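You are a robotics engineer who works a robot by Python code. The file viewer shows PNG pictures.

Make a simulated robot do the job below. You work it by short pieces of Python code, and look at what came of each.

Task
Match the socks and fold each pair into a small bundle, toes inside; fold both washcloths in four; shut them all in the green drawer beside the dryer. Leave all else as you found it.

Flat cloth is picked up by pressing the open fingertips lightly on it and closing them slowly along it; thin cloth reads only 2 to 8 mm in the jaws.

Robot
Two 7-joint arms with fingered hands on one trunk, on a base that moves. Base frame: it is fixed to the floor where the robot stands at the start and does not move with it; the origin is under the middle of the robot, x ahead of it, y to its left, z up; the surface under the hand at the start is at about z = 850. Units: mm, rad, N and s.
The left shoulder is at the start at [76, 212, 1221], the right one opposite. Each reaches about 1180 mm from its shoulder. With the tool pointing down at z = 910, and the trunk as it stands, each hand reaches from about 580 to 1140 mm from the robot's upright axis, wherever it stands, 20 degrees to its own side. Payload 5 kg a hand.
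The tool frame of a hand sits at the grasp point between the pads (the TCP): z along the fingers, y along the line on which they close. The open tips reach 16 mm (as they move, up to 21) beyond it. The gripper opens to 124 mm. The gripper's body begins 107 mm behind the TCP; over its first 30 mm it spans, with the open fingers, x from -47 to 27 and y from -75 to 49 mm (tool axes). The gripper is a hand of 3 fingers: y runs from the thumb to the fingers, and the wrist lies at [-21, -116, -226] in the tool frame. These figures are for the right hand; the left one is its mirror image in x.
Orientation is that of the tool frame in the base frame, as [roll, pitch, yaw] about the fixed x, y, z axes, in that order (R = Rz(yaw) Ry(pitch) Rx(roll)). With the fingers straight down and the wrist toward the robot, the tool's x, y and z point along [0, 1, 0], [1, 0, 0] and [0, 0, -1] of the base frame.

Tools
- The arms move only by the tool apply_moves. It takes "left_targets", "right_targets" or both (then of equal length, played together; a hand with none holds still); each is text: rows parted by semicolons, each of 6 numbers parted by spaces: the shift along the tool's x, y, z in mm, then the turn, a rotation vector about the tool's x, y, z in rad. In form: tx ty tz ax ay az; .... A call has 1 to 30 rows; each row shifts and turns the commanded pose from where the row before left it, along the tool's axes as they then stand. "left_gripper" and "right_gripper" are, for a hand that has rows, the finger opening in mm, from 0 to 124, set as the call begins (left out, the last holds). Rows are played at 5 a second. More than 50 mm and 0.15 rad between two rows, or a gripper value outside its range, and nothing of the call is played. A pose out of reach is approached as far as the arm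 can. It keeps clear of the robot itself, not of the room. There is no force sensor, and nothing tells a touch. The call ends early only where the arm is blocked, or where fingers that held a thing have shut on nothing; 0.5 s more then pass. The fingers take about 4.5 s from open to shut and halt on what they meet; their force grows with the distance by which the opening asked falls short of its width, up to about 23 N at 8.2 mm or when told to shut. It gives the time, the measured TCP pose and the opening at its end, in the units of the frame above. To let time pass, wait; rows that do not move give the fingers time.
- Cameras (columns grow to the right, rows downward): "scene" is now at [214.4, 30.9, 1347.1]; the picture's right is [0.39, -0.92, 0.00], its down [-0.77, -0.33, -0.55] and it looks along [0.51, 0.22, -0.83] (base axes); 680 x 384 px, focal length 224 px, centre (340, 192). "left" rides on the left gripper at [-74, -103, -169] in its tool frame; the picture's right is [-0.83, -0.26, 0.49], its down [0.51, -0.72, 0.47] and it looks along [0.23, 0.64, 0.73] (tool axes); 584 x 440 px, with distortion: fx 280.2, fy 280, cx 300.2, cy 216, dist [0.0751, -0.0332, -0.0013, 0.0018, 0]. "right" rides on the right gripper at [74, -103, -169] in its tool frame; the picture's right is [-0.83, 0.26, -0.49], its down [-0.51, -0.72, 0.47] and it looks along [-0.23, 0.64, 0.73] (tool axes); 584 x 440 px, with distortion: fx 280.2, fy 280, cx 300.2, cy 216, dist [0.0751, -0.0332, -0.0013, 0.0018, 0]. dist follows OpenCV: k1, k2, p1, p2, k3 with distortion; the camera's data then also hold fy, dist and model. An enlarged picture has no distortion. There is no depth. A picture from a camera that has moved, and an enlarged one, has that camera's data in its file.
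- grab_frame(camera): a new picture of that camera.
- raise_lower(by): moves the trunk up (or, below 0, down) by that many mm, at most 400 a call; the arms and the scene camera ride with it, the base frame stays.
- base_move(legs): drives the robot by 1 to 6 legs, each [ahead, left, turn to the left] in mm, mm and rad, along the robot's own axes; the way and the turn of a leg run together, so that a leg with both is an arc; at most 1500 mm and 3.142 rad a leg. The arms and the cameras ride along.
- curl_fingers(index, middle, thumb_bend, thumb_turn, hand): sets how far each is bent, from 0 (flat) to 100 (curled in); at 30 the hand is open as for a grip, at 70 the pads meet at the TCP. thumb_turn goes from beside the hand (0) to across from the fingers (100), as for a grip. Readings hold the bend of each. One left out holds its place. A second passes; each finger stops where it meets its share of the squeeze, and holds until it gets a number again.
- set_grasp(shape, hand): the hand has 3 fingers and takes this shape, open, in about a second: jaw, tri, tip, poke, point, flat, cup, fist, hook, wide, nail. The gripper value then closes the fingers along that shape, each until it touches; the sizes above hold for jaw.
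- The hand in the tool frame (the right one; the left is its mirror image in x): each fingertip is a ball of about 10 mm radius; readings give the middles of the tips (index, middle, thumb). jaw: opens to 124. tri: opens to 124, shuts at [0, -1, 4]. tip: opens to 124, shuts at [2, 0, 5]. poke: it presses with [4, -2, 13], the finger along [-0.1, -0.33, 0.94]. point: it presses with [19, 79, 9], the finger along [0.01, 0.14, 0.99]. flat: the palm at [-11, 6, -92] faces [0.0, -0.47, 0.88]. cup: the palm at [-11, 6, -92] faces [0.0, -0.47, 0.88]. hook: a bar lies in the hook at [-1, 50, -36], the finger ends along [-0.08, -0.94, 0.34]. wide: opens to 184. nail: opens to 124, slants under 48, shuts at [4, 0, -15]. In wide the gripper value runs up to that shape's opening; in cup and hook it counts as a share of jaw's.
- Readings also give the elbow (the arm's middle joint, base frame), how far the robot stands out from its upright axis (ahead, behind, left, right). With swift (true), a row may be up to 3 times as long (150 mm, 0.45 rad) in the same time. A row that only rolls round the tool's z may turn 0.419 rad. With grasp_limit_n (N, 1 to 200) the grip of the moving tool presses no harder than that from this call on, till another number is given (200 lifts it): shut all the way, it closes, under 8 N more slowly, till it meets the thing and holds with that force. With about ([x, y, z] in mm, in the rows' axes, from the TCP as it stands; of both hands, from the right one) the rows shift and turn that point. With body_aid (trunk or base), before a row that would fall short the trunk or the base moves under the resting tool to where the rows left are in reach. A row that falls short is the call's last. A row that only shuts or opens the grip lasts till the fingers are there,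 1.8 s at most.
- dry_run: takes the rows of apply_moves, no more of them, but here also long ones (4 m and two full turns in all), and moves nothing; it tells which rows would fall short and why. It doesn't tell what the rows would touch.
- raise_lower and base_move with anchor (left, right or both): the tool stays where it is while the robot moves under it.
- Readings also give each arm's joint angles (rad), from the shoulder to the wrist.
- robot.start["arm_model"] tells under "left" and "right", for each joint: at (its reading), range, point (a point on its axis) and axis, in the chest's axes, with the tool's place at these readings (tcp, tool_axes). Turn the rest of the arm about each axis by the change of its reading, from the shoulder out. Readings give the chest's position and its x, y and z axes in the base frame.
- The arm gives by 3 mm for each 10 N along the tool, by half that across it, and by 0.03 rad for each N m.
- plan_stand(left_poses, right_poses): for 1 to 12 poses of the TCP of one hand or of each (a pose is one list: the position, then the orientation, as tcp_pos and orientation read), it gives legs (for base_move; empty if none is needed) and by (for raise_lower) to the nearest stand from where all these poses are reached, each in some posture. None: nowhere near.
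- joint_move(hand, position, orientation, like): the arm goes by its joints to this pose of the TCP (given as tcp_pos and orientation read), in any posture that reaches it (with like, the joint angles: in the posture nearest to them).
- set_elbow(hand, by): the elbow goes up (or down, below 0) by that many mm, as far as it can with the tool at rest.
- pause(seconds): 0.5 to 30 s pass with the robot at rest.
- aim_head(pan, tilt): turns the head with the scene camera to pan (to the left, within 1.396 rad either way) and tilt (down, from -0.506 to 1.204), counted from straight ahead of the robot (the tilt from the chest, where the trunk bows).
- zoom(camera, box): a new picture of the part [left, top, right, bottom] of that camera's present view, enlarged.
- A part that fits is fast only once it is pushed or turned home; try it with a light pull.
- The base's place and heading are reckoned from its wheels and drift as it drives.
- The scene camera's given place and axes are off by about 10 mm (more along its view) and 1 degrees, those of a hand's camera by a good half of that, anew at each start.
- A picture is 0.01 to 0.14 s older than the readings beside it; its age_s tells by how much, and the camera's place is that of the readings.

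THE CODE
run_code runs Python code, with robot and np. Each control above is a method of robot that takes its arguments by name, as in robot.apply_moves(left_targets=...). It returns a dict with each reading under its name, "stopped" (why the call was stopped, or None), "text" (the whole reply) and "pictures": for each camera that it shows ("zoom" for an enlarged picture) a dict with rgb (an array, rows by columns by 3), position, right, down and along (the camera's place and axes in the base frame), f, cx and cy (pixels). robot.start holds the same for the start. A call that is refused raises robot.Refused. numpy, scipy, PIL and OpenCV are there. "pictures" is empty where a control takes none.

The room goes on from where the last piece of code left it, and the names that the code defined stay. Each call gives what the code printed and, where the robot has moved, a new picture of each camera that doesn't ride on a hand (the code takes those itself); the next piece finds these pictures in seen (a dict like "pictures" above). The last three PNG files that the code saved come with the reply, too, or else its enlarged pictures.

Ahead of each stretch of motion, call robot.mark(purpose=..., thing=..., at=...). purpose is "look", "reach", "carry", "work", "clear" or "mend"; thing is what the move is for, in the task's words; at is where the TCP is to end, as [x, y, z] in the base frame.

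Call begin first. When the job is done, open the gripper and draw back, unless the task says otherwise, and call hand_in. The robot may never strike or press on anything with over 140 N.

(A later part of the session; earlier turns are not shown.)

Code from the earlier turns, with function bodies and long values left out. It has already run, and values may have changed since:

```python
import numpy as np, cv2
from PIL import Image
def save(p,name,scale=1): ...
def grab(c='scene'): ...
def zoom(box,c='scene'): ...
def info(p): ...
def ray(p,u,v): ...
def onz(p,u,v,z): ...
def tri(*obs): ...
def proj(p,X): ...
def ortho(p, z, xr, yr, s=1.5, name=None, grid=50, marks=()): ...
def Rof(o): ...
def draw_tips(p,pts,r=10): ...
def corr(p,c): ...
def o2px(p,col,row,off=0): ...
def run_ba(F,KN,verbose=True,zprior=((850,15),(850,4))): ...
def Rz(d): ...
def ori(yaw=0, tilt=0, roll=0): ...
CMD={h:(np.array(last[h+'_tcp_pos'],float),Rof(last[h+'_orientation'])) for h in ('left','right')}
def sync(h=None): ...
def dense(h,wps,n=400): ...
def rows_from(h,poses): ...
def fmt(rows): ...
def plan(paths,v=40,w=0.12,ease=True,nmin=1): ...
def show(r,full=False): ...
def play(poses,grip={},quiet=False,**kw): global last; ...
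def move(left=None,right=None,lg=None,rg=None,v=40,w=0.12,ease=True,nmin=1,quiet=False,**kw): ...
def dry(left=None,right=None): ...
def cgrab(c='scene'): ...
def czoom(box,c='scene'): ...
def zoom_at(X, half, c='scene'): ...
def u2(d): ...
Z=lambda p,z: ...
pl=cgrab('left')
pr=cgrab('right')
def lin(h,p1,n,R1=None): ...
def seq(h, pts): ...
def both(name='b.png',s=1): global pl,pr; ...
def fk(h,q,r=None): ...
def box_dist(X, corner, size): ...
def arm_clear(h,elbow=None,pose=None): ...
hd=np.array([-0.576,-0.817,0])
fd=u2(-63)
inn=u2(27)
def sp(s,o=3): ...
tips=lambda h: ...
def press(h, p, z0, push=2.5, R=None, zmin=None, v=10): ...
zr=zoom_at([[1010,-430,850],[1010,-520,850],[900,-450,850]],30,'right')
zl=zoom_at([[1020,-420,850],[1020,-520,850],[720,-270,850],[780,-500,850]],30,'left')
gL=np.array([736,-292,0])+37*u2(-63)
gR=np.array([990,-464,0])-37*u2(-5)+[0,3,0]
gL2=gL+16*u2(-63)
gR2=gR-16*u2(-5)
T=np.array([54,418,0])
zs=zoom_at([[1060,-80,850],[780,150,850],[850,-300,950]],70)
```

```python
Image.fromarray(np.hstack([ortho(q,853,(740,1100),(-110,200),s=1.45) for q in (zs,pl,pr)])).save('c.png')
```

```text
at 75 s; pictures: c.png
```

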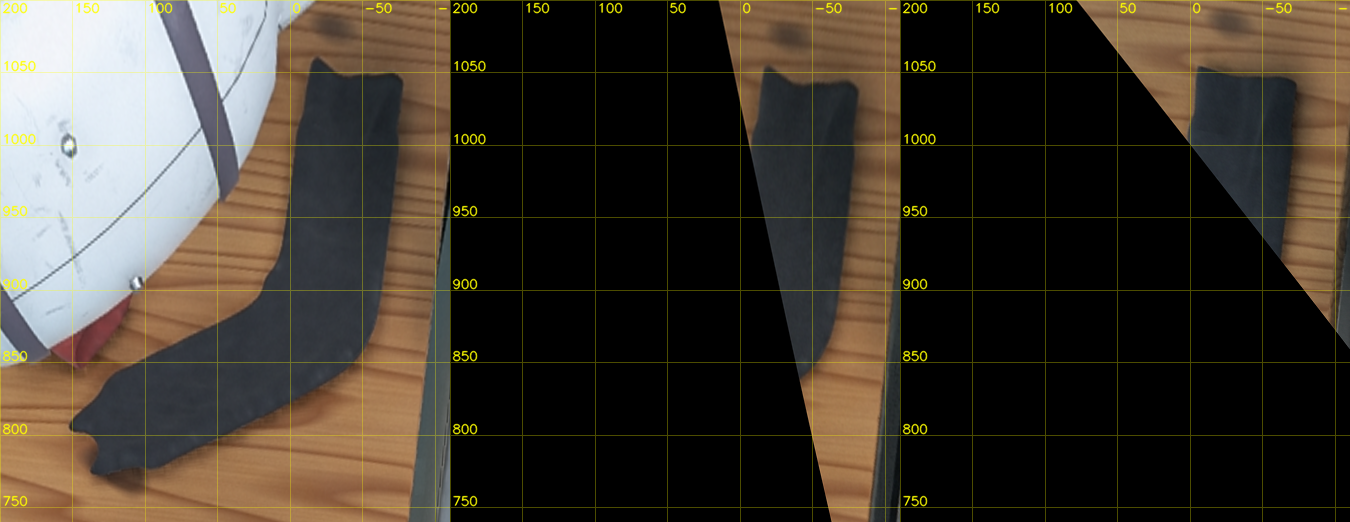

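```python
eL=gL2+[53,421,0]+5*hd; eR=gR2+[57,423,0]+5*hd
arc=[(72,962),(70,947),(50,930),(25,907),(6,885),(0,871)]
move(left=[(Z(eL+o*hd,z),None) for o,z in arc],right=[(Z(eR+o*hd,z+5),None) for o,z in arc],v=22)
both()
zs=zoom_at([[1060,-80,850],[780,150,850],[850,-80,900]],50); save(zs,'a.png',1.5)
```

```text
t=78.1 stopped=None
 l: [810.3, 77.9, 870.7] err [0.1, 0.2, -0.3] [0.002, -0.002, -0.002] open 0.0 tips [[-3.2, 5.4, 4.8], [16.2, 1.7, 4.5], [1.8, -11.7, 4.2]] elb [434.9, 472.1, 1086.0]
 r: [992.0, -37.2, 875.3] err [0.7, 0.3, -0.7] [0.002, 0.004, -0.002] open 0.0 tips [[11.1, 4.8, 5.7], [-15.6, 1.5, 4.2], [-0.1, -9.7, 3.5]] elb [551.0, -346.0, 1168.1]
  ! left joints allow a turn about the tool's z of: [1.745, -1.92]
  ! right joints allow a turn about the tool's z of: [1.396, -1.571]
at 78 s; pictures: scene, b.png, a.png
```

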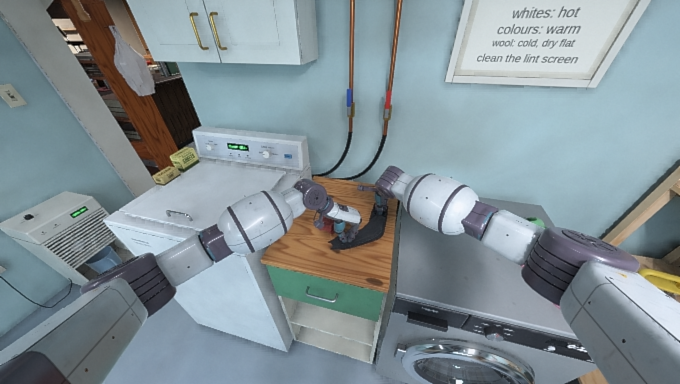

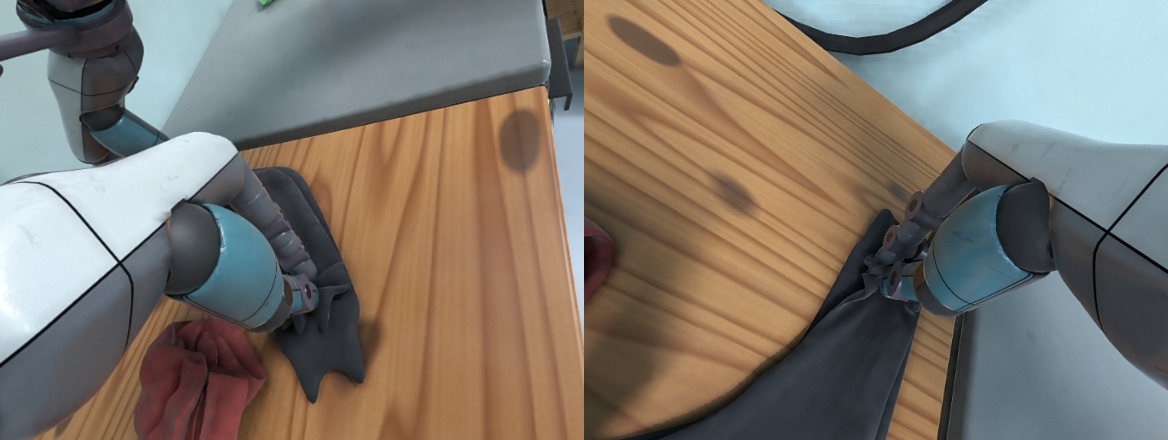

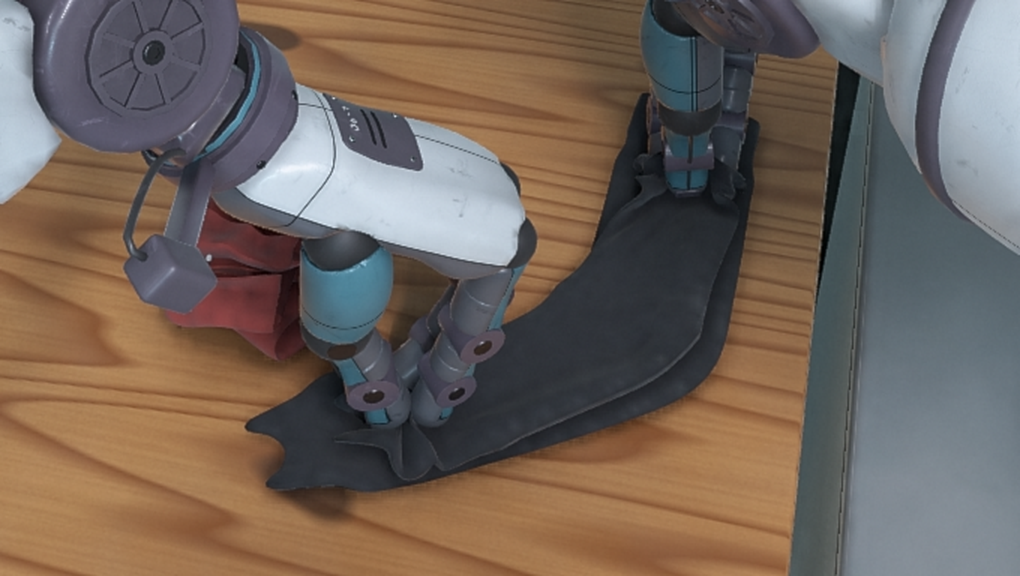

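```python
T0=np.array([789,129,0.])
g=T0+38*fd-2*inn
robot.mark(purpose='clear',thing='dark socks',at=Z(g,880).tolist())
oR=eR+6*u2(-5)
play({'left':seq('left',[(Z(eL-3*fd,873),3),(Z(eL-8*fd,884),3),(Z(g,884),2,ori(-63,3.5))]),'right':seq('right',[(Z(oR,877),4),(Z(oR,890),2),(Z(oR+[0,-10,0],925),2)])},{'left':45,'right':36},quiet=True)
robot.mark(purpose='reach',thing='toes of the dark socks',at=Z(g,865).tolist())
move(right=[([960,-170,975],ori(-10)),([800,-440,1010],ori(-25))])
both()
zs=zoom_at([[1060,-80,850],[780,150,850],[850,-80,900]],40); save(zs,'a.png',1.5)
zl=zoom_at([[790,130,855],[860,0,855]],60,'left')
Image.fromarray(np.hstack([ortho(q,855,(740,1100),(-110,200),s=2,marks=tips('left')) for q in (zs,zl)])).save('c.png')
```

```text
t=83.7 stopped=None
 l: [805.2, 95.5, 883.6] err [0.7, 1.3, -0.4] [-0.002, -0.002, -0.002] open 44.8 tips [[-8.5, 33.0, 4.8], [15.9, 31.5, 4.8], [0.3, -34.1, 4.5]] elb [416.0, 493.9, 1087.2]
 r: [801.3, -439.5, 1008.8] err [1.3, 0.5, -1.2] [0.001, -0.0, -0.002] open 37.8 tips [[8.6, 27.3, 3.4], [-15.7, 28.1, 2.8], [0.2, -28.5, 3.5]] elb [313.0, -646.0, 1267.9]
  ! right joints allow a turn about the tool's z of: [2.094, -3.84]
at 84 s; pictures: scene, b.png, a.png, c.png
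```

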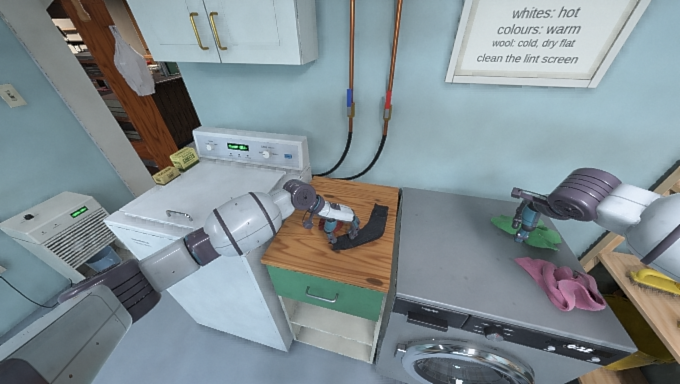

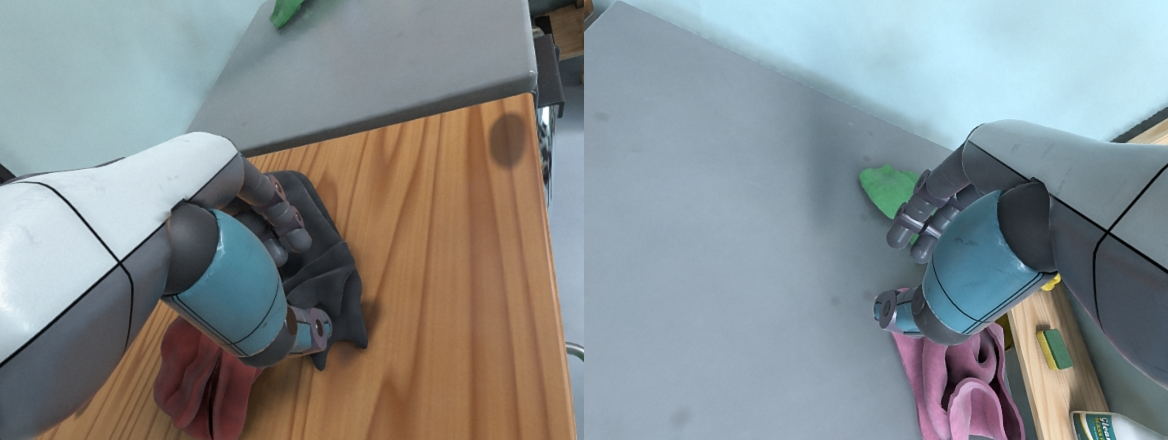

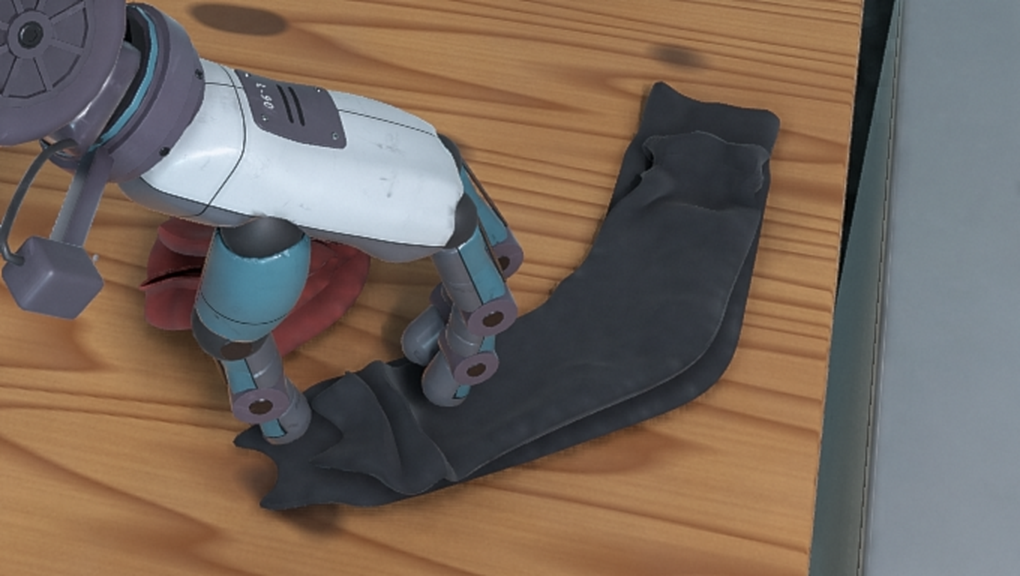

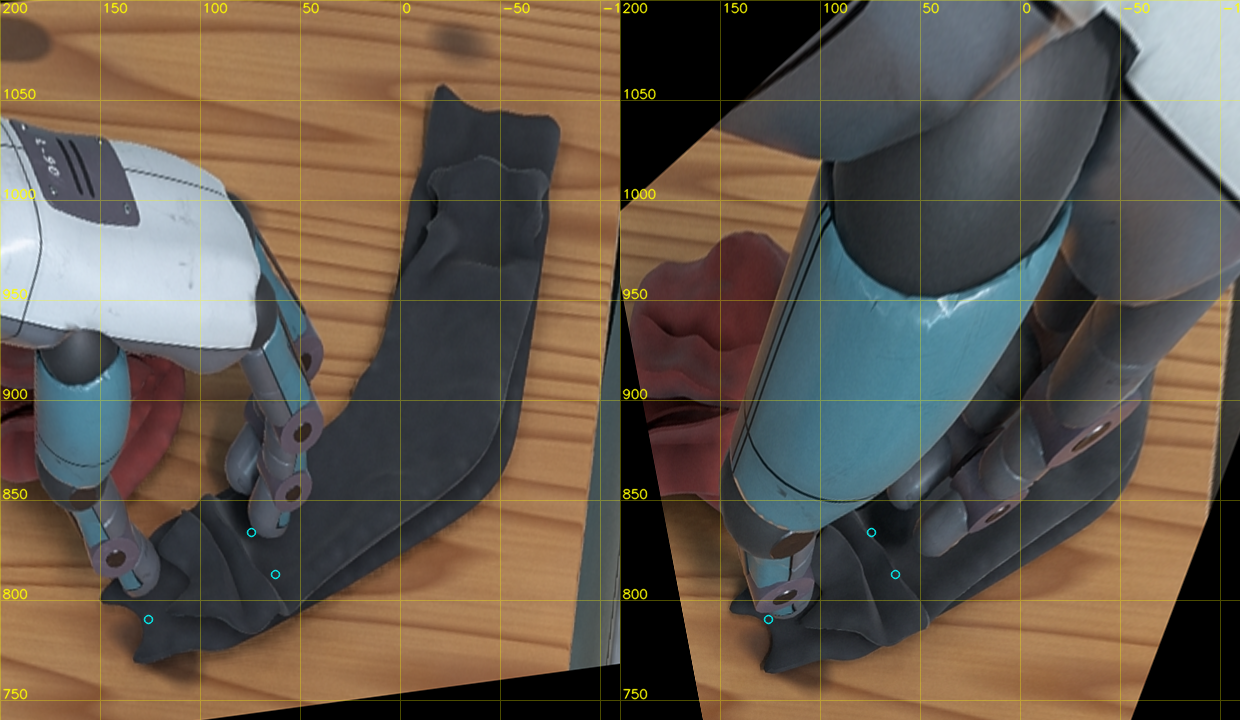

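```python
g=T0+44*fd-3*inn
move(left=[(Z(g,876),None)],v=10,quiet=True)
zm=press('left',g,864.5)
g2=g+18*fd
play({'left':seq('left',[(Z(g,zm-2.5),1),(Z(g2,zm-2.5),7,ori(-63,7)),(Z(g2,zm-2.5),1)])},{'left':0})
Q=np.array([914,-33,0.]); dq=Q-g2
robot.mark(purpose='work',thing='fold the toes of the dark socks in',at=Z(Q,884).tolist())
move(left=[(Z(g2+0.04*dq,885),ori(-62,3)),(Z(g2+0.22*dq,914),ori(-55,-8))],v=15)
both()
zs=zoom_at([[1000,-80,850],[780,150,850],[850,-80,900]],40); save(zs,'a.png',1.5)
```

```text
z cmd 864.5 meas 866.7
t=89.6 stopped=None
 l: [815.4, 73.8, 866.9] err [0.9, 1.4, 2.7] [0.002, 0.0, -0.004] open 0.0 tips [[-8.5, 9.5, 4.5], [15.3, 5.9, 6.4], [-0.3, -10.5, 4.4]] elb [417.0, 477.9, 1071.9]
 r: [800.6, -439.7, 1009.2] err [0.6, 0.3, -0.8] [0.001, -0.0, -0.002] open 37.8 tips [[8.6, 27.3, 3.4], [-15.7, 28.1, 2.8], [0.2, -28.5, 3.5]] elb [313.2, -646.0, 1268.0]
  ! left joints allow a turn about the tool's z of: [2.618, -2.269]
t=91.1 stopped=None
 l: [837.4, 50.3, 914.0] err [1.0, 1.1, -0.0] [0.002, 0.005, -0.002] open 0.0 tips [[-8.0, 8.6, 5.8], [15.3, 5.9, 6.4], [-0.3, -10.5, 4.4]] elb [483.0, 428.7, 1110.0]
 r: [800.9, -439.5, 1009.0] err [0.9, 0.5, -1.0] [0.001, -0.0, -0.002] open 37.8 tips [[8.6, 27.3, 3.4], [-15.7, 28.1, 2.8], [0.2, -28.5, 3.5]] elb [313.2, -646.0, 1267.0]
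  ! left joints allow a turn about the tool's z of: [2.618, -1.745]
at 91 s; pictures: scene, b.png, a.png
```

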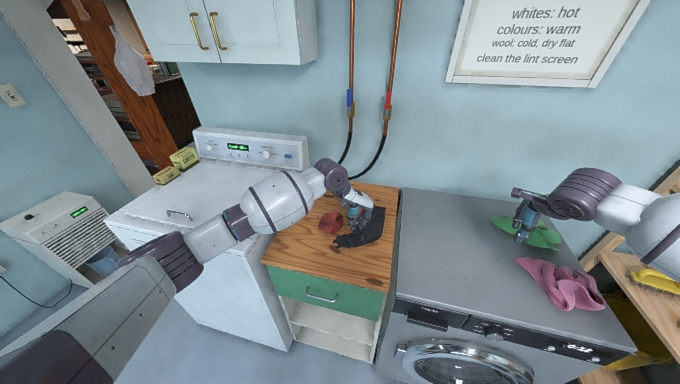

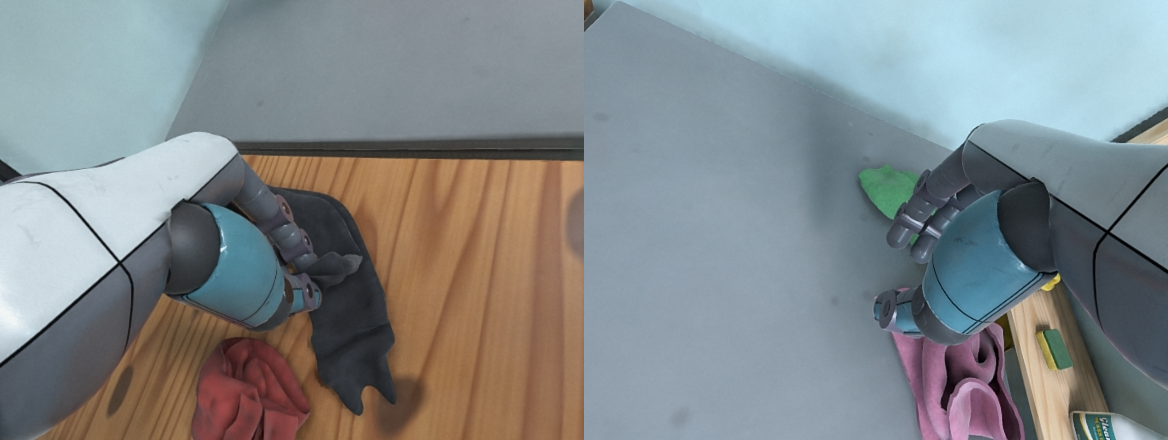

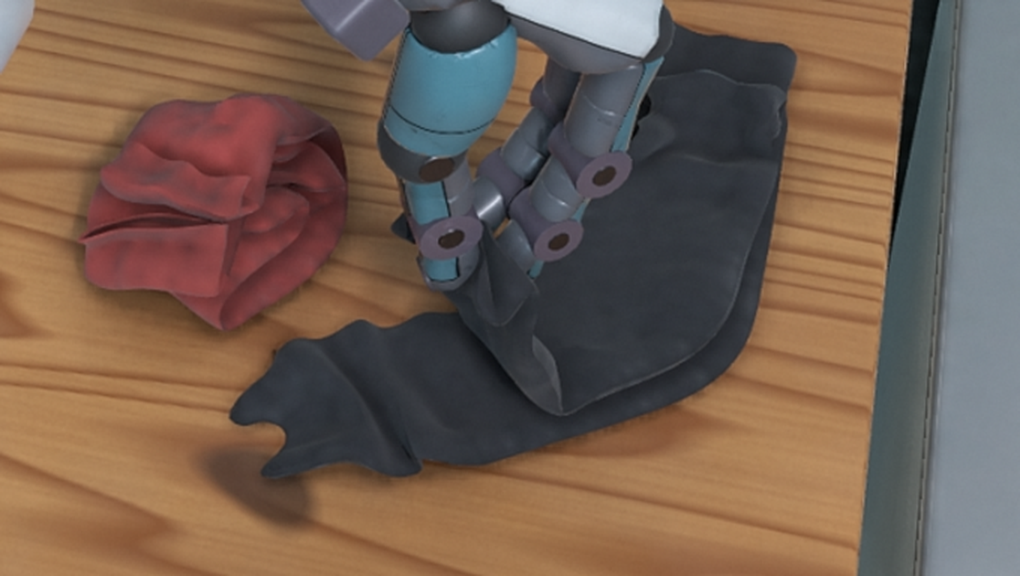

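```python
move(left=[(Z(g2+0.5*dq,923),ori(-43,-22)),(Z(g2+0.82*dq,905),ori(-30,-34)),(Z(Q,879),ori(-24,-40))],v=18)
Rt=CMD['left'][1]; pe=CMD['left'][0]
robot.mark(purpose='mend',thing='lower dark toe that was missed',at=[808,88,866])
play({'left':seq('left',[(pe-Rt[:,1]*8-Rt[:,2]*2,4),(pe-Rt[:,1]*9-Rt[:,2]*15,1),(pe-Rt[:,1]*9-Rt[:,2]*38,2)])},{'left':24},quiet=True)
move(left=[([890,0,950],ori(-40,-22)),([812,85,915],ori(-63,0))],lg=42,w=0.14)
both()
zs=zoom_at([[1050,-80,850],[780,150,850],[850,-80,900]],40); save(zs,'a.png',1.5)
zl=zoom_at([[790,130,855],[860,0,855]],60,'left')
Image.fromarray(np.hstack([ortho(q,855,(740,1100),(-110,200),s=2,marks=tips('left')) for q in (zs,zl)])).save('c.png')
```

```text
t=93.6 stopped=None
 l: [914.5, -32.4, 878.9] err [0.5, 0.6, -0.1] [-0.001, 0.006, 0.0] open 0.0 tips [[-8.0, 8.6, 5.8], [15.3, 5.9, 6.4], [1.6, -12.0, 4.0]] elb [577.8, 146.9, 1198.9]
 r: [801.2, -440.1, 1008.6] err [1.2, -0.1, -1.4] [0.001, -0.0, -0.002] open 37.8 tips [[8.6, 27.3, 3.4], [-15.7, 28.1, 2.8], [0.2, -28.5, 3.5]] elb [313.2, -646.0, 1267.0]
  ! left joints allow a turn about the tool's z of: [0.175, -0.698]
t=97.8 stopped=None
 l: [812.5, 84.9, 914.7] err [0.5, -0.1, -0.3] [0.002, 0.003, 0.0] open 42.2 tips [[-8.6, 29.9, 5.3], [16.2, 29.4, 5.7], [0.0, -30.9, 3.4]] elb [458.8, 503.9, 1163.0]
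 r: [801.4, -440.4, 1008.7] err [1.4, -0.4, -1.3] [0.001, -0.0, -0.002] open 37.8 tips [[8.6, 27.3, 3.4], [-15.7, 28.1, 2.8], [0.2, -28.5, 3.5]] elb [313.2, -646.0, 1267.0]
  ! left joints allow a turn about the tool's z of: [2.793, -2.967]
at 98 s; pictures: scene, b.png, a.png, c.png
```

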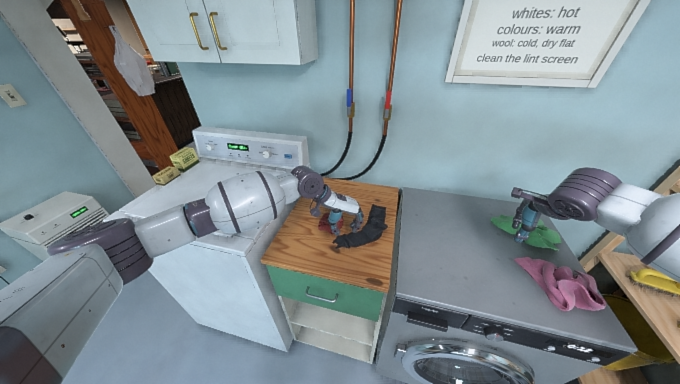

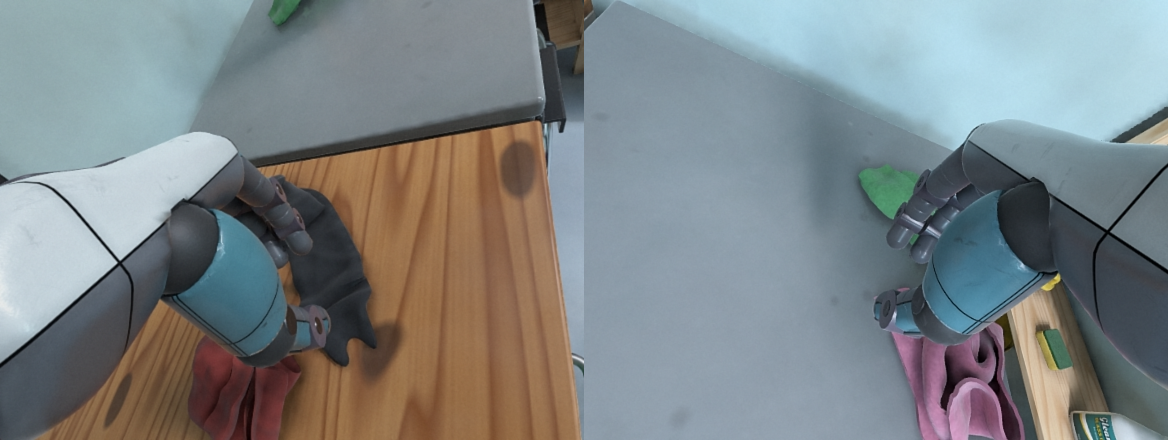

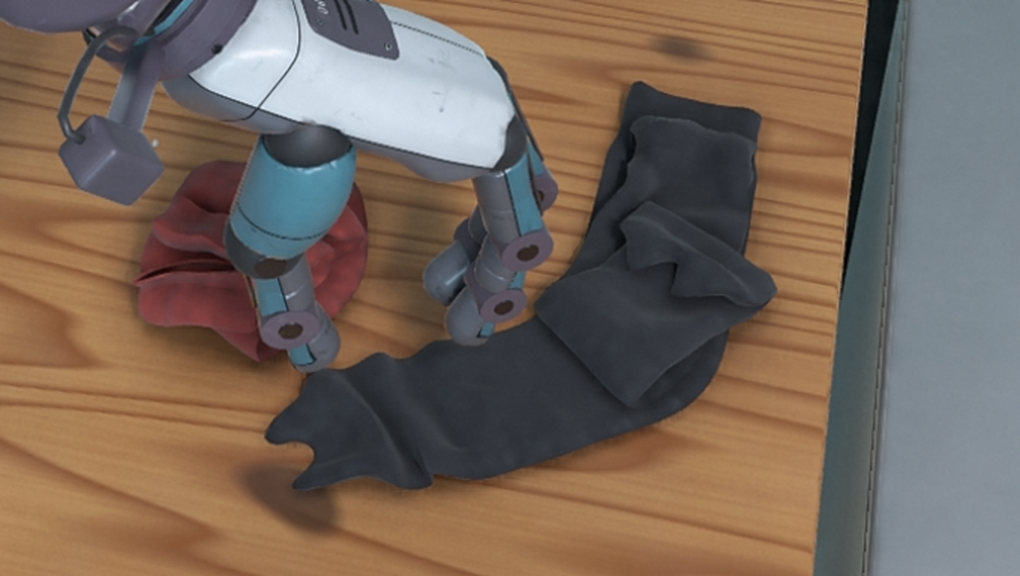

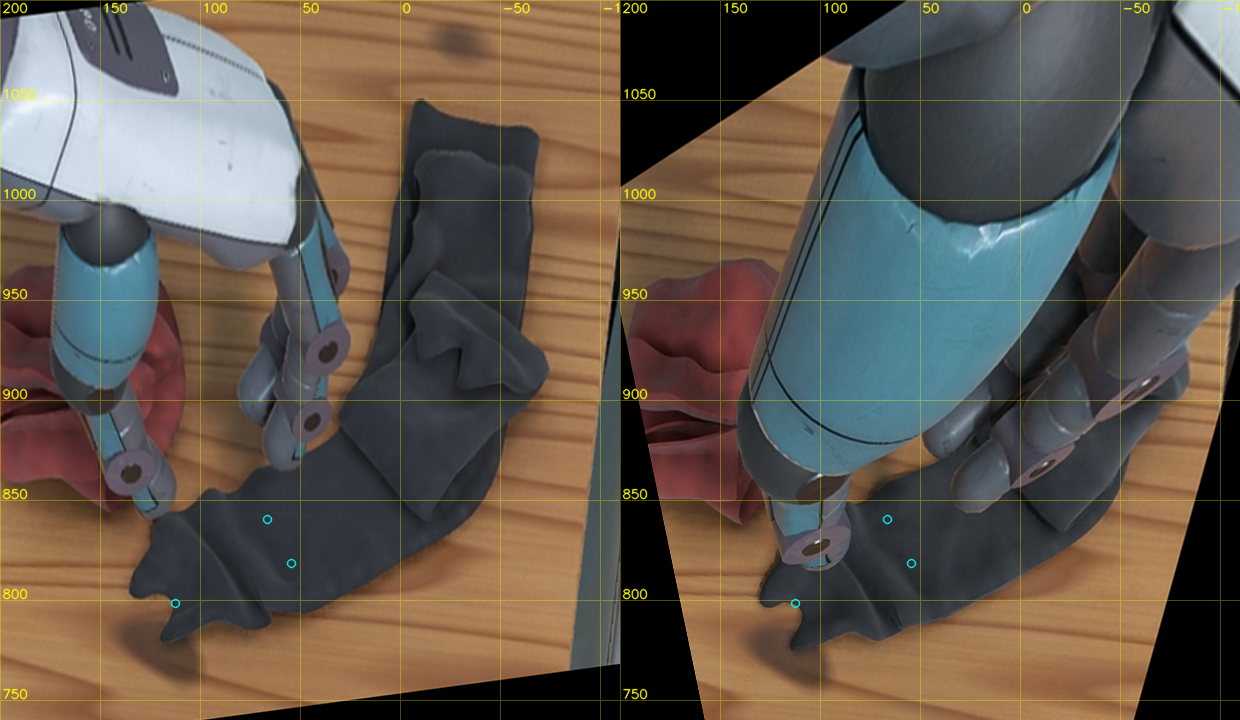

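```python
g=np.array([808,78,0.])
move(left=[(Z(g,876),ori(-63,0))],v=20,quiet=True)
zm=press('left',g,863.5)
g2=g+14*fd
play({'left':seq('left',[(Z(g,zm-2.5),1),(Z(g2,zm-2.5),7),(Z(g2,zm-2.5),1)])},{'left':0},quiet=True)
Q=np.array([907,-22,0.]); dq=Q-g2
robot.mark(purpose='work',thing='fold the toes of the dark socks in',at=Z(Q,888).tolist())
move(left=[(Z(g2+0.04*dq,885),ori(-62,-3)),(Z(g2+0.22*dq,912),ori(-54,-10))],v=15)
zs=zoom_at([[1000,-80,850],[780,150,850],[850,-80,900]],40); save(zs,'a.png',1.5)
```

```text
z cmd 863.5 meas 864.5
t=103.5 stopped=None
 l: [836.4, 46.6, 911.8] err [1.7, 0.3, -0.2] [0.003, 0.002, -0.0] open 0.0 tips [[-7.8, 7.0, 4.1], [15.9, 2.3, 4.9], [0.1, -13.1, 3.9]] elb [507.9, 443.0, 1172.0]
 r: [801.3, -440.0, 1008.7] err [1.3, 0.0, -1.3] [0.001, -0.0, -0.002] open 37.8 tips [[8.6, 27.3, 3.4], [-15.7, 28.1, 2.8], [0.2, -28.5, 3.5]] elb [314.2, -645.9, 1271.0]
  ! left joints allow a turn about the tool's z of: [2.618, -3.142]
at 104 s; pictures: scene, a.png
```

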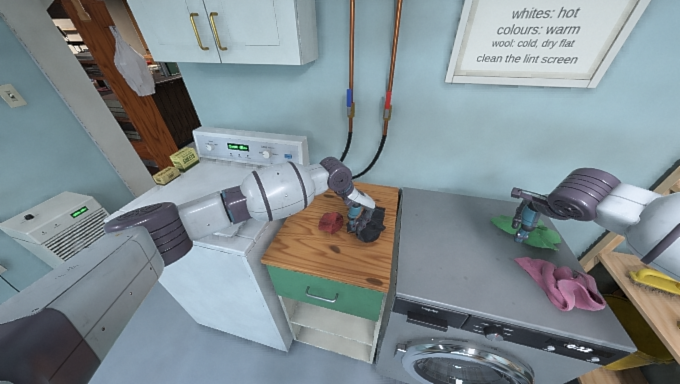

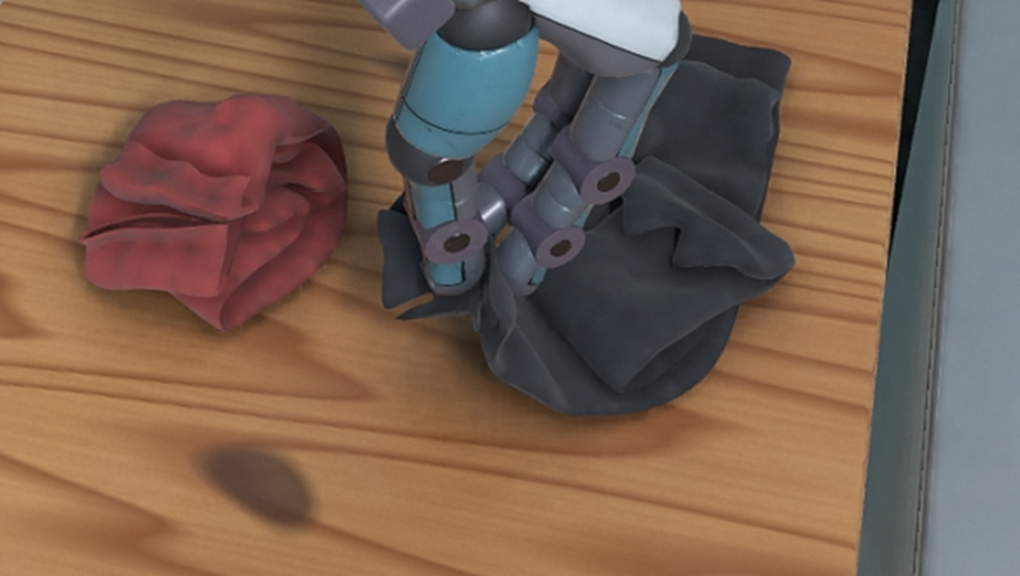

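```python
Q=np.array([909,-25,0.]); dq=Q-g2
move(left=[(Z(g2+0.5*dq,922),ori(-41,-22)),(Z(g2+0.82*dq,908),ori(-26,-34)),(Z(Q,885),ori(-18,-40))],v=18)
Rt=CMD['left'][1]; pe=CMD['left'][0]
robot.mark(purpose='clear',thing='dark socks',at=[935,-30,925])
play({'left':seq('left',[(pe-Rt[:,1]*8-Rt[:,2]*2,4),(pe-Rt[:,1]*9-Rt[:,2]*15,1),(pe-Rt[:,1]*9-Rt[:,2]*38,2)])},{'left':24},quiet=True)
robot.mark(purpose='reach',thing='cuffs of the dark socks',at=[1000,-38,866])
move(left=[([965,-33,935],ori(-12,-22)),([998,-38,905],ori(-8,-3.5))],lg=42,w=0.14)
both()
zs=zoom_at([[1050,-80,850],[830,50,850],[830,-80,900]],40); save(zs,'a.png',1.5)
zl=zoom_at([[1040,-40,855],[940,-30,855]],60,'left')
Image.fromarray(np.hstack([ortho(q,855,(810,1080),(-110,70),s=2.5,marks=tips('left')) for q in (zs,zl)])).save('c.png')
```

```text
t=105.9 stopped=None
 l: [910.2, -24.1, 885.0] err [1.2, 0.9, 0.0] [-0.002, -0.0, 0.001] open 0.0 tips [[-8.0, 6.0, 4.3], [15.9, 2.3, 4.9], [1.1, -14.4, 3.9]] elb [584.0, 182.0, 1208.3]
 r: [801.2, -439.4, 1008.8] err [1.2, 0.6, -1.2] [0.001, -0.0, -0.002] open 37.8 tips [[8.6, 27.3, 3.4], [-15.7, 28.1, 2.8], [0.2, -28.5, 3.5]] elb [314.0, -647.0, 1269.8]
  ! left joints allow a turn about the tool's z of: [0.349, -0.698]
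t=109.6 stopped=None
 l: [999.0, -38.4, 905.4] err [1.0, -0.4, 0.4] [0.006, 0.0, 0.003] open 41.2 tips [[-7.9, 30.8, 4.8], [15.0, 31.1, 4.3], [-0.5, -31.9, 3.2]] elb [575.0, 290.1, 1195.0]
 r: [801.3, -440.1, 1009.0] err [1.3, -0.1, -1.0] [0.001, -0.0, -0.002] open 37.8 tips [[8.6, 27.3, 3.4], [-15.7, 28.1, 2.8], [0.2, -28.5, 3.5]] elb [314.0, -647.0, 1269.8]
  ! left joints allow a turn about the tool's z of: [1.222, -1.222]
at 110 s; pictures: scene, b.png, a.png, c.png
```

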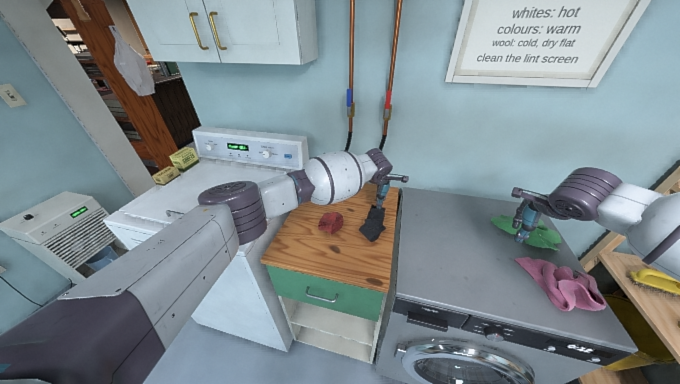

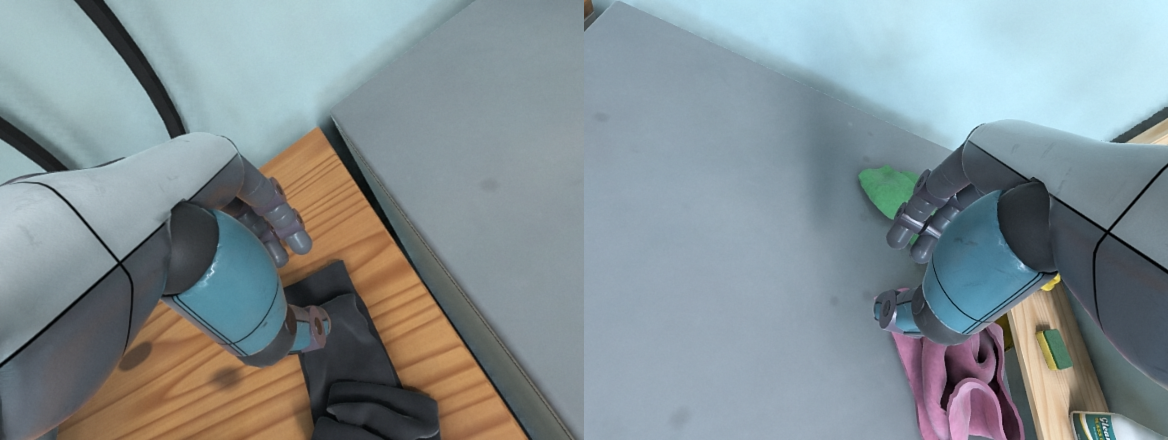

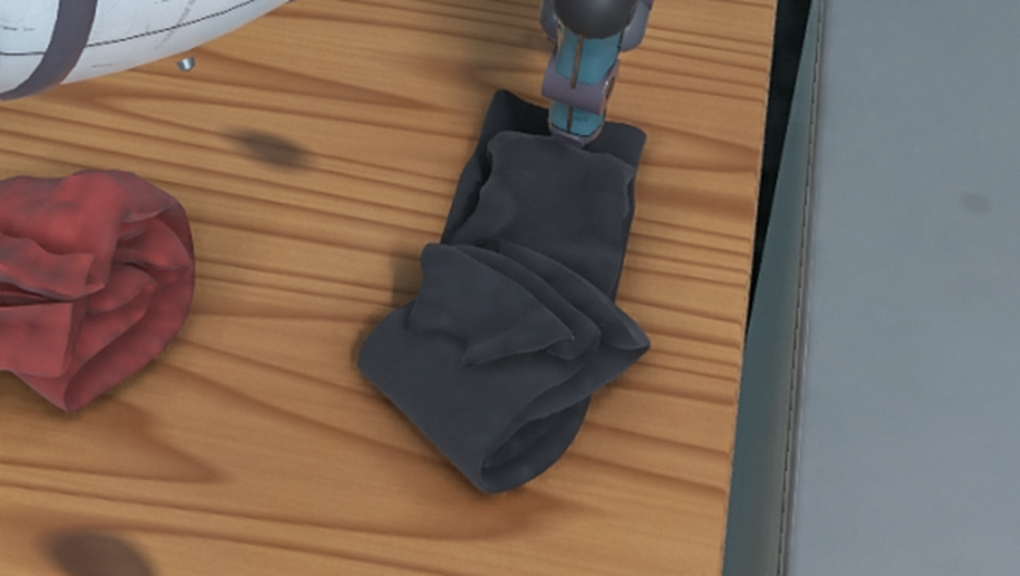

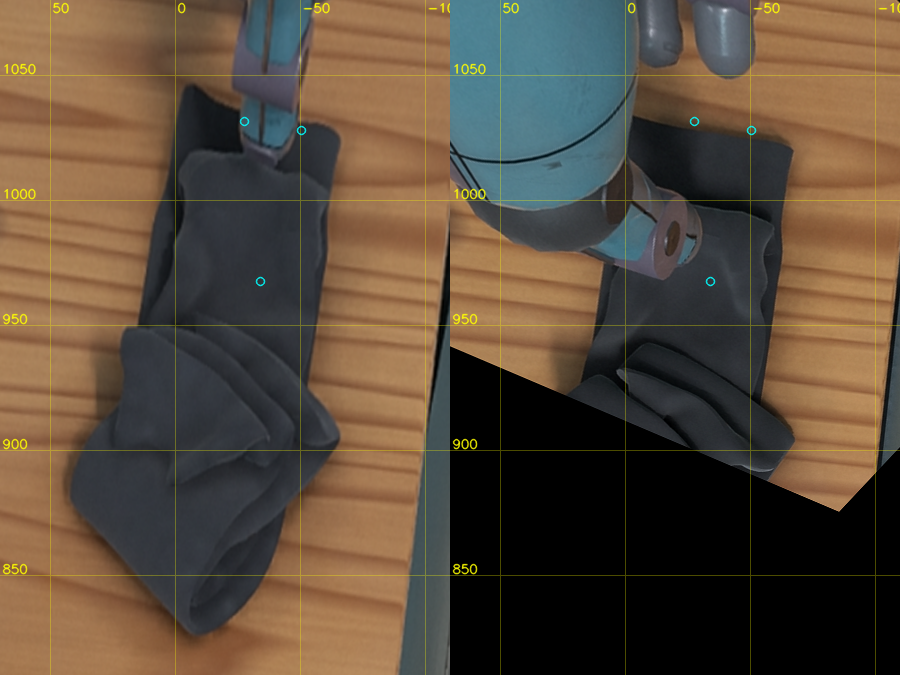

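```python
g=np.array([992,-30,0.])
move(left=[(Z(g,878),ori(-11,-3.5))],lg=33,v=10,quiet=True)
zm=press('left',g,863.5)
g2=g-13*u2(-11)
play({'left':seq('left',[(Z(g,zm-3),1),(Z(g2,zm-3),5,ori(-11,-5)),(Z(g2,zm-3),2)])},{'left':0},quiet=True)
robot.mark(purpose='work',thing='fold the dark cuffs over the toes',at=[868,0,890])
move(left=[([973,-26,886],ori(-12,-2)),([948,-19,920],ori(-15,7))],v=14)
both()
zs=zoom_at([[1020,-80,880],[830,50,850],[830,-80,900]],40); save(zs,'a.png',1.5)
```

```text
z cmd 863.5 meas 866.0
t=117.0 stopped=None
 l: [948.9, -18.9, 920.1] err [0.9, 0.1, 0.1] [0.002, -0.002, -0.001] open 0.0 tips [[-8.0, 9.0, 6.1], [17.0, 2.6, 4.9], [0.1, -10.9, 5.6]] elb [543.2, 382.9, 1182.0]
 r: [801.5, -440.2, 1008.6] err [1.5, -0.2, -1.4] [0.001, -0.0, -0.002] open 37.8 tips [[8.6, 27.3, 3.4], [-15.7, 28.1, 2.8], [0.2, -28.5, 3.5]] elb [314.1, -646.9, 1270.9]
  ! left joints allow a turn about the tool's z of: [1.92, -2.269]
at 117 s; pictures: scene, b.png, a.png
```

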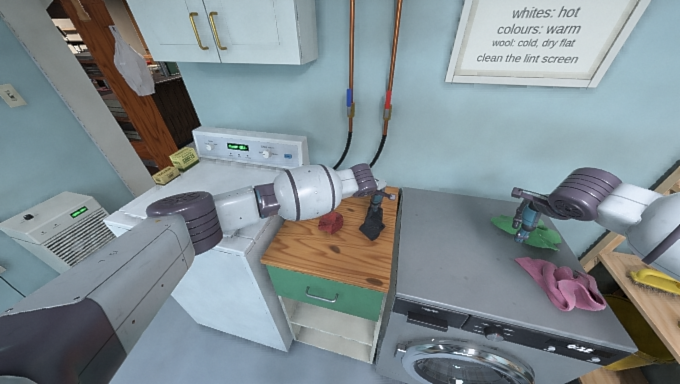

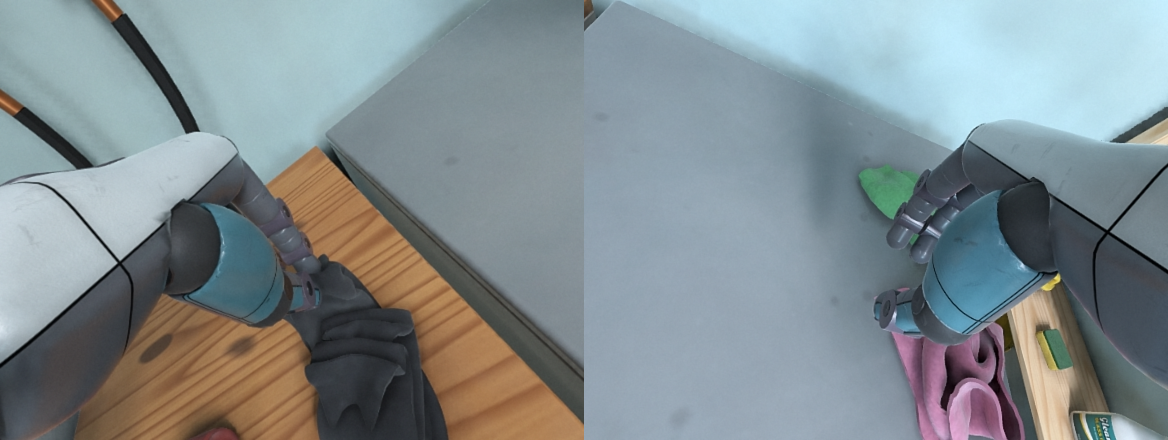

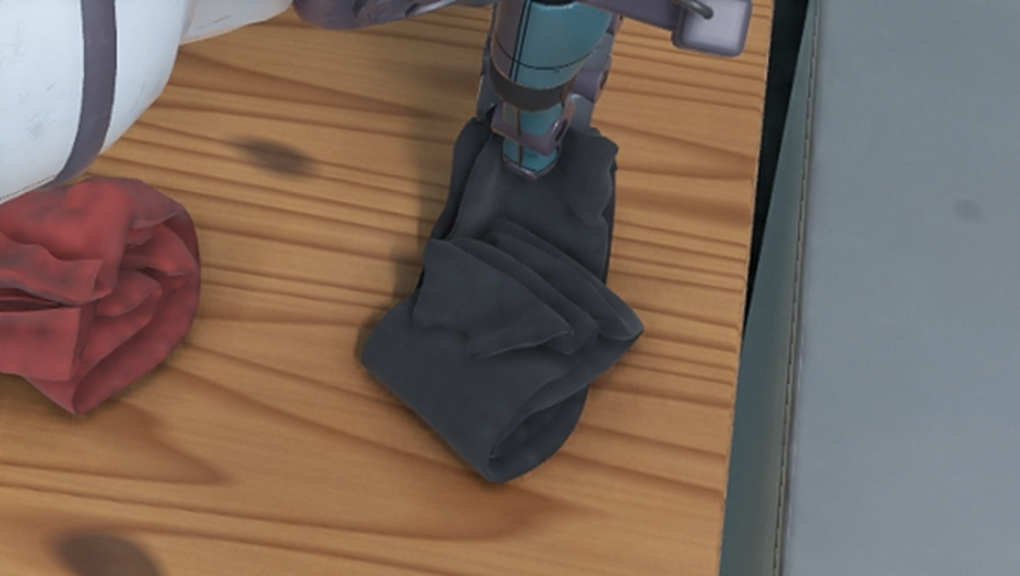

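```python
move(left=[([915,-12,938],ori(-20,16)),([885,-5,933],ori(-24,24)),([865,0,913],ori(-26,30))],v=13)
zs=zoom_at([[980,-80,880],[820,50,850],[820,-80,900]],40); save(zs,'a.png',1.5)
zl=zoom_at([[880,-10,880]],75,'left'); save(zl,'c.png',1.5)
```

```text
t=119.3 stopped=None
 l: [865.6, 0.2, 913.6] err [0.6, 0.2, 0.6] [-0.002, -0.0, 0.0] open 0.0 tips [[-8.0, 9.0, 6.1], [16.8, 4.2, 5.5], [-0.7, -9.7, 4.8]] elb [444.8, 482.0, 1109.1]
 r: [801.3, -440.2, 1009.0] err [1.3, -0.2, -1.0] [0.001, -0.0, -0.002] open 37.8 tips [[8.6, 27.3, 3.4], [-15.7, 28.1, 2.8], [0.2, -28.5, 3.5]] elb [314.1, -646.9, 1270.9]
  ! left joints allow a turn about the tool's z of: [5.411, -2.793]
at 119 s; pictures: scene, a.png, c.png
```

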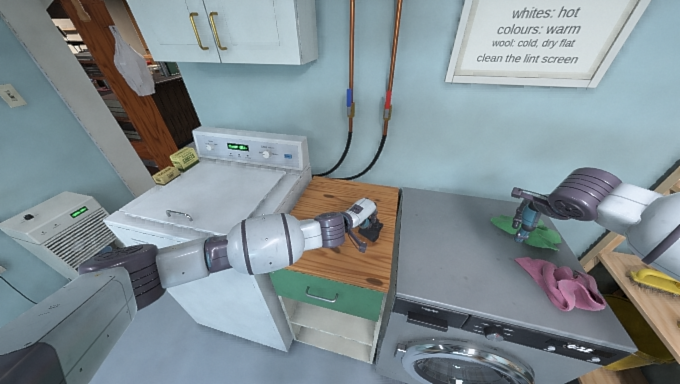

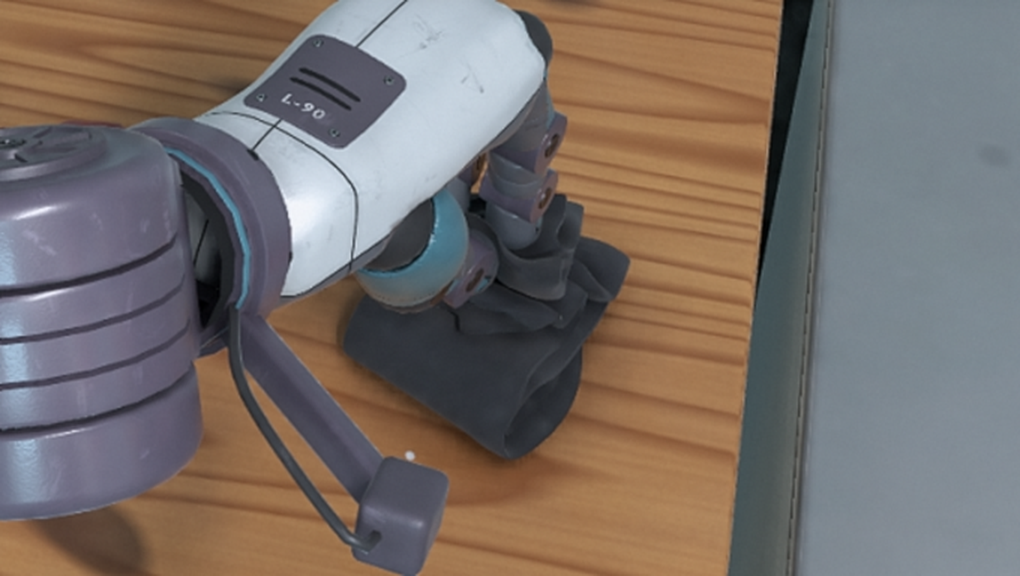

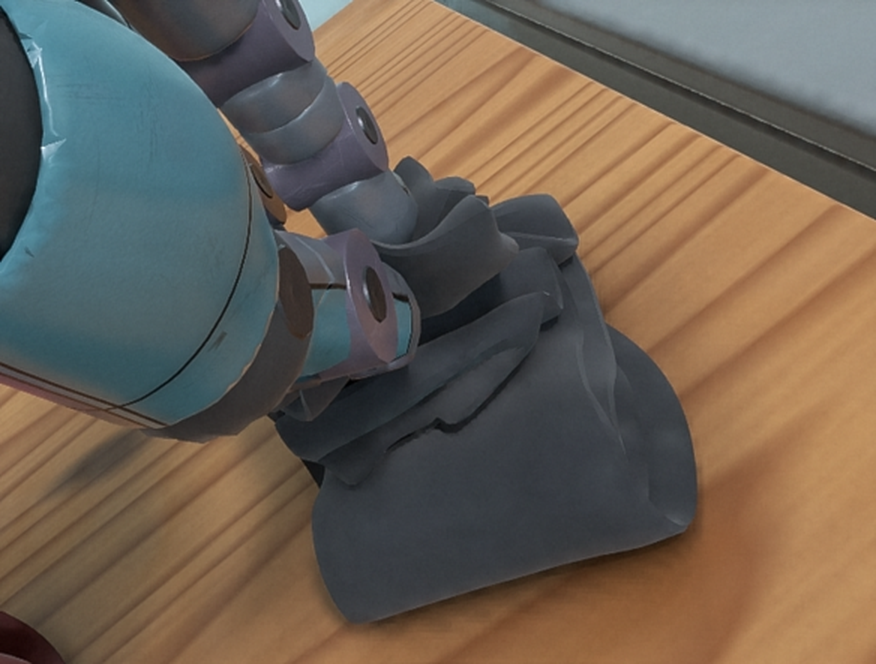

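```python
print('toe tip',tri((zs,458/1.5,330/1.5),(zl,440/1.5,425/1.5)),'corner',tri((zs,510/1.5,458/1.5),(zl,690/1.5,530/1.5)),tri((zs,345/1.5,345/1.5),(zl,350/1.5,622/1.5)))
pe=np.array([843,8,893.])
move(left=[([852,5,906],ori(-28,32)),(pe,ori(-29,34))],v=8,quiet=True)
Rt=CMD['left'][1]; f_=-u2(-29)
p1=pe-Rt[:,1]*8+[0,0,-2]
play({'left':seq('left',[(p1,4),(p1+f_*22+[0,0,-3],4),(p1+f_*32+[0,0,8],2),(p1+f_*42+[0,0,35],2)])},{'left':18},quiet=True)
robot.mark(purpose='clear',thing='dark socks',at=[690,-170,1000])
move(left=[([765,10,975],ori(-28,18)),([700,-190,1010],ori(-25,0))],lg=44)
both()
zs=zoom_at([[940,-80,880],[800,220,850],[780,-80,900]],30); save(zs,'a.png',1.5)
```

```text
toe tip (array([859.5,   3.6, 879.3]), [0.8, 0.8]) corner (array([807.7, -15.5, 874. ]), [1.7, 1.7]) (array([884.9,  44.9, 838.2]), [0.8, 0.8])
t=126.2 stopped=None
 l: [700.1, -188.5, 1010.7] err [0.1, 1.5, 0.7] [-0.002, 0.0, -0.002] open 44.8 tips [[-8.8, 30.6, 5.2], [14.6, 30.6, 5.4], [-0.1, -33.0, 3.2]] elb [567.9, 319.0, 1195.0]
 r: [801.2, -439.1, 1009.1] err [1.2, 0.9, -0.9] [0.001, -0.0, -0.002] open 37.8 tips [[8.6, 27.3, 3.4], [-15.7, 28.1, 2.8], [0.2, -28.5, 3.5]] elb [313.9, -646.0, 1269.8]
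  ! left joints allow a turn about the tool's z of: [3.491, -1.92]
at 126 s; pictures: scene, b.png, a.png
```

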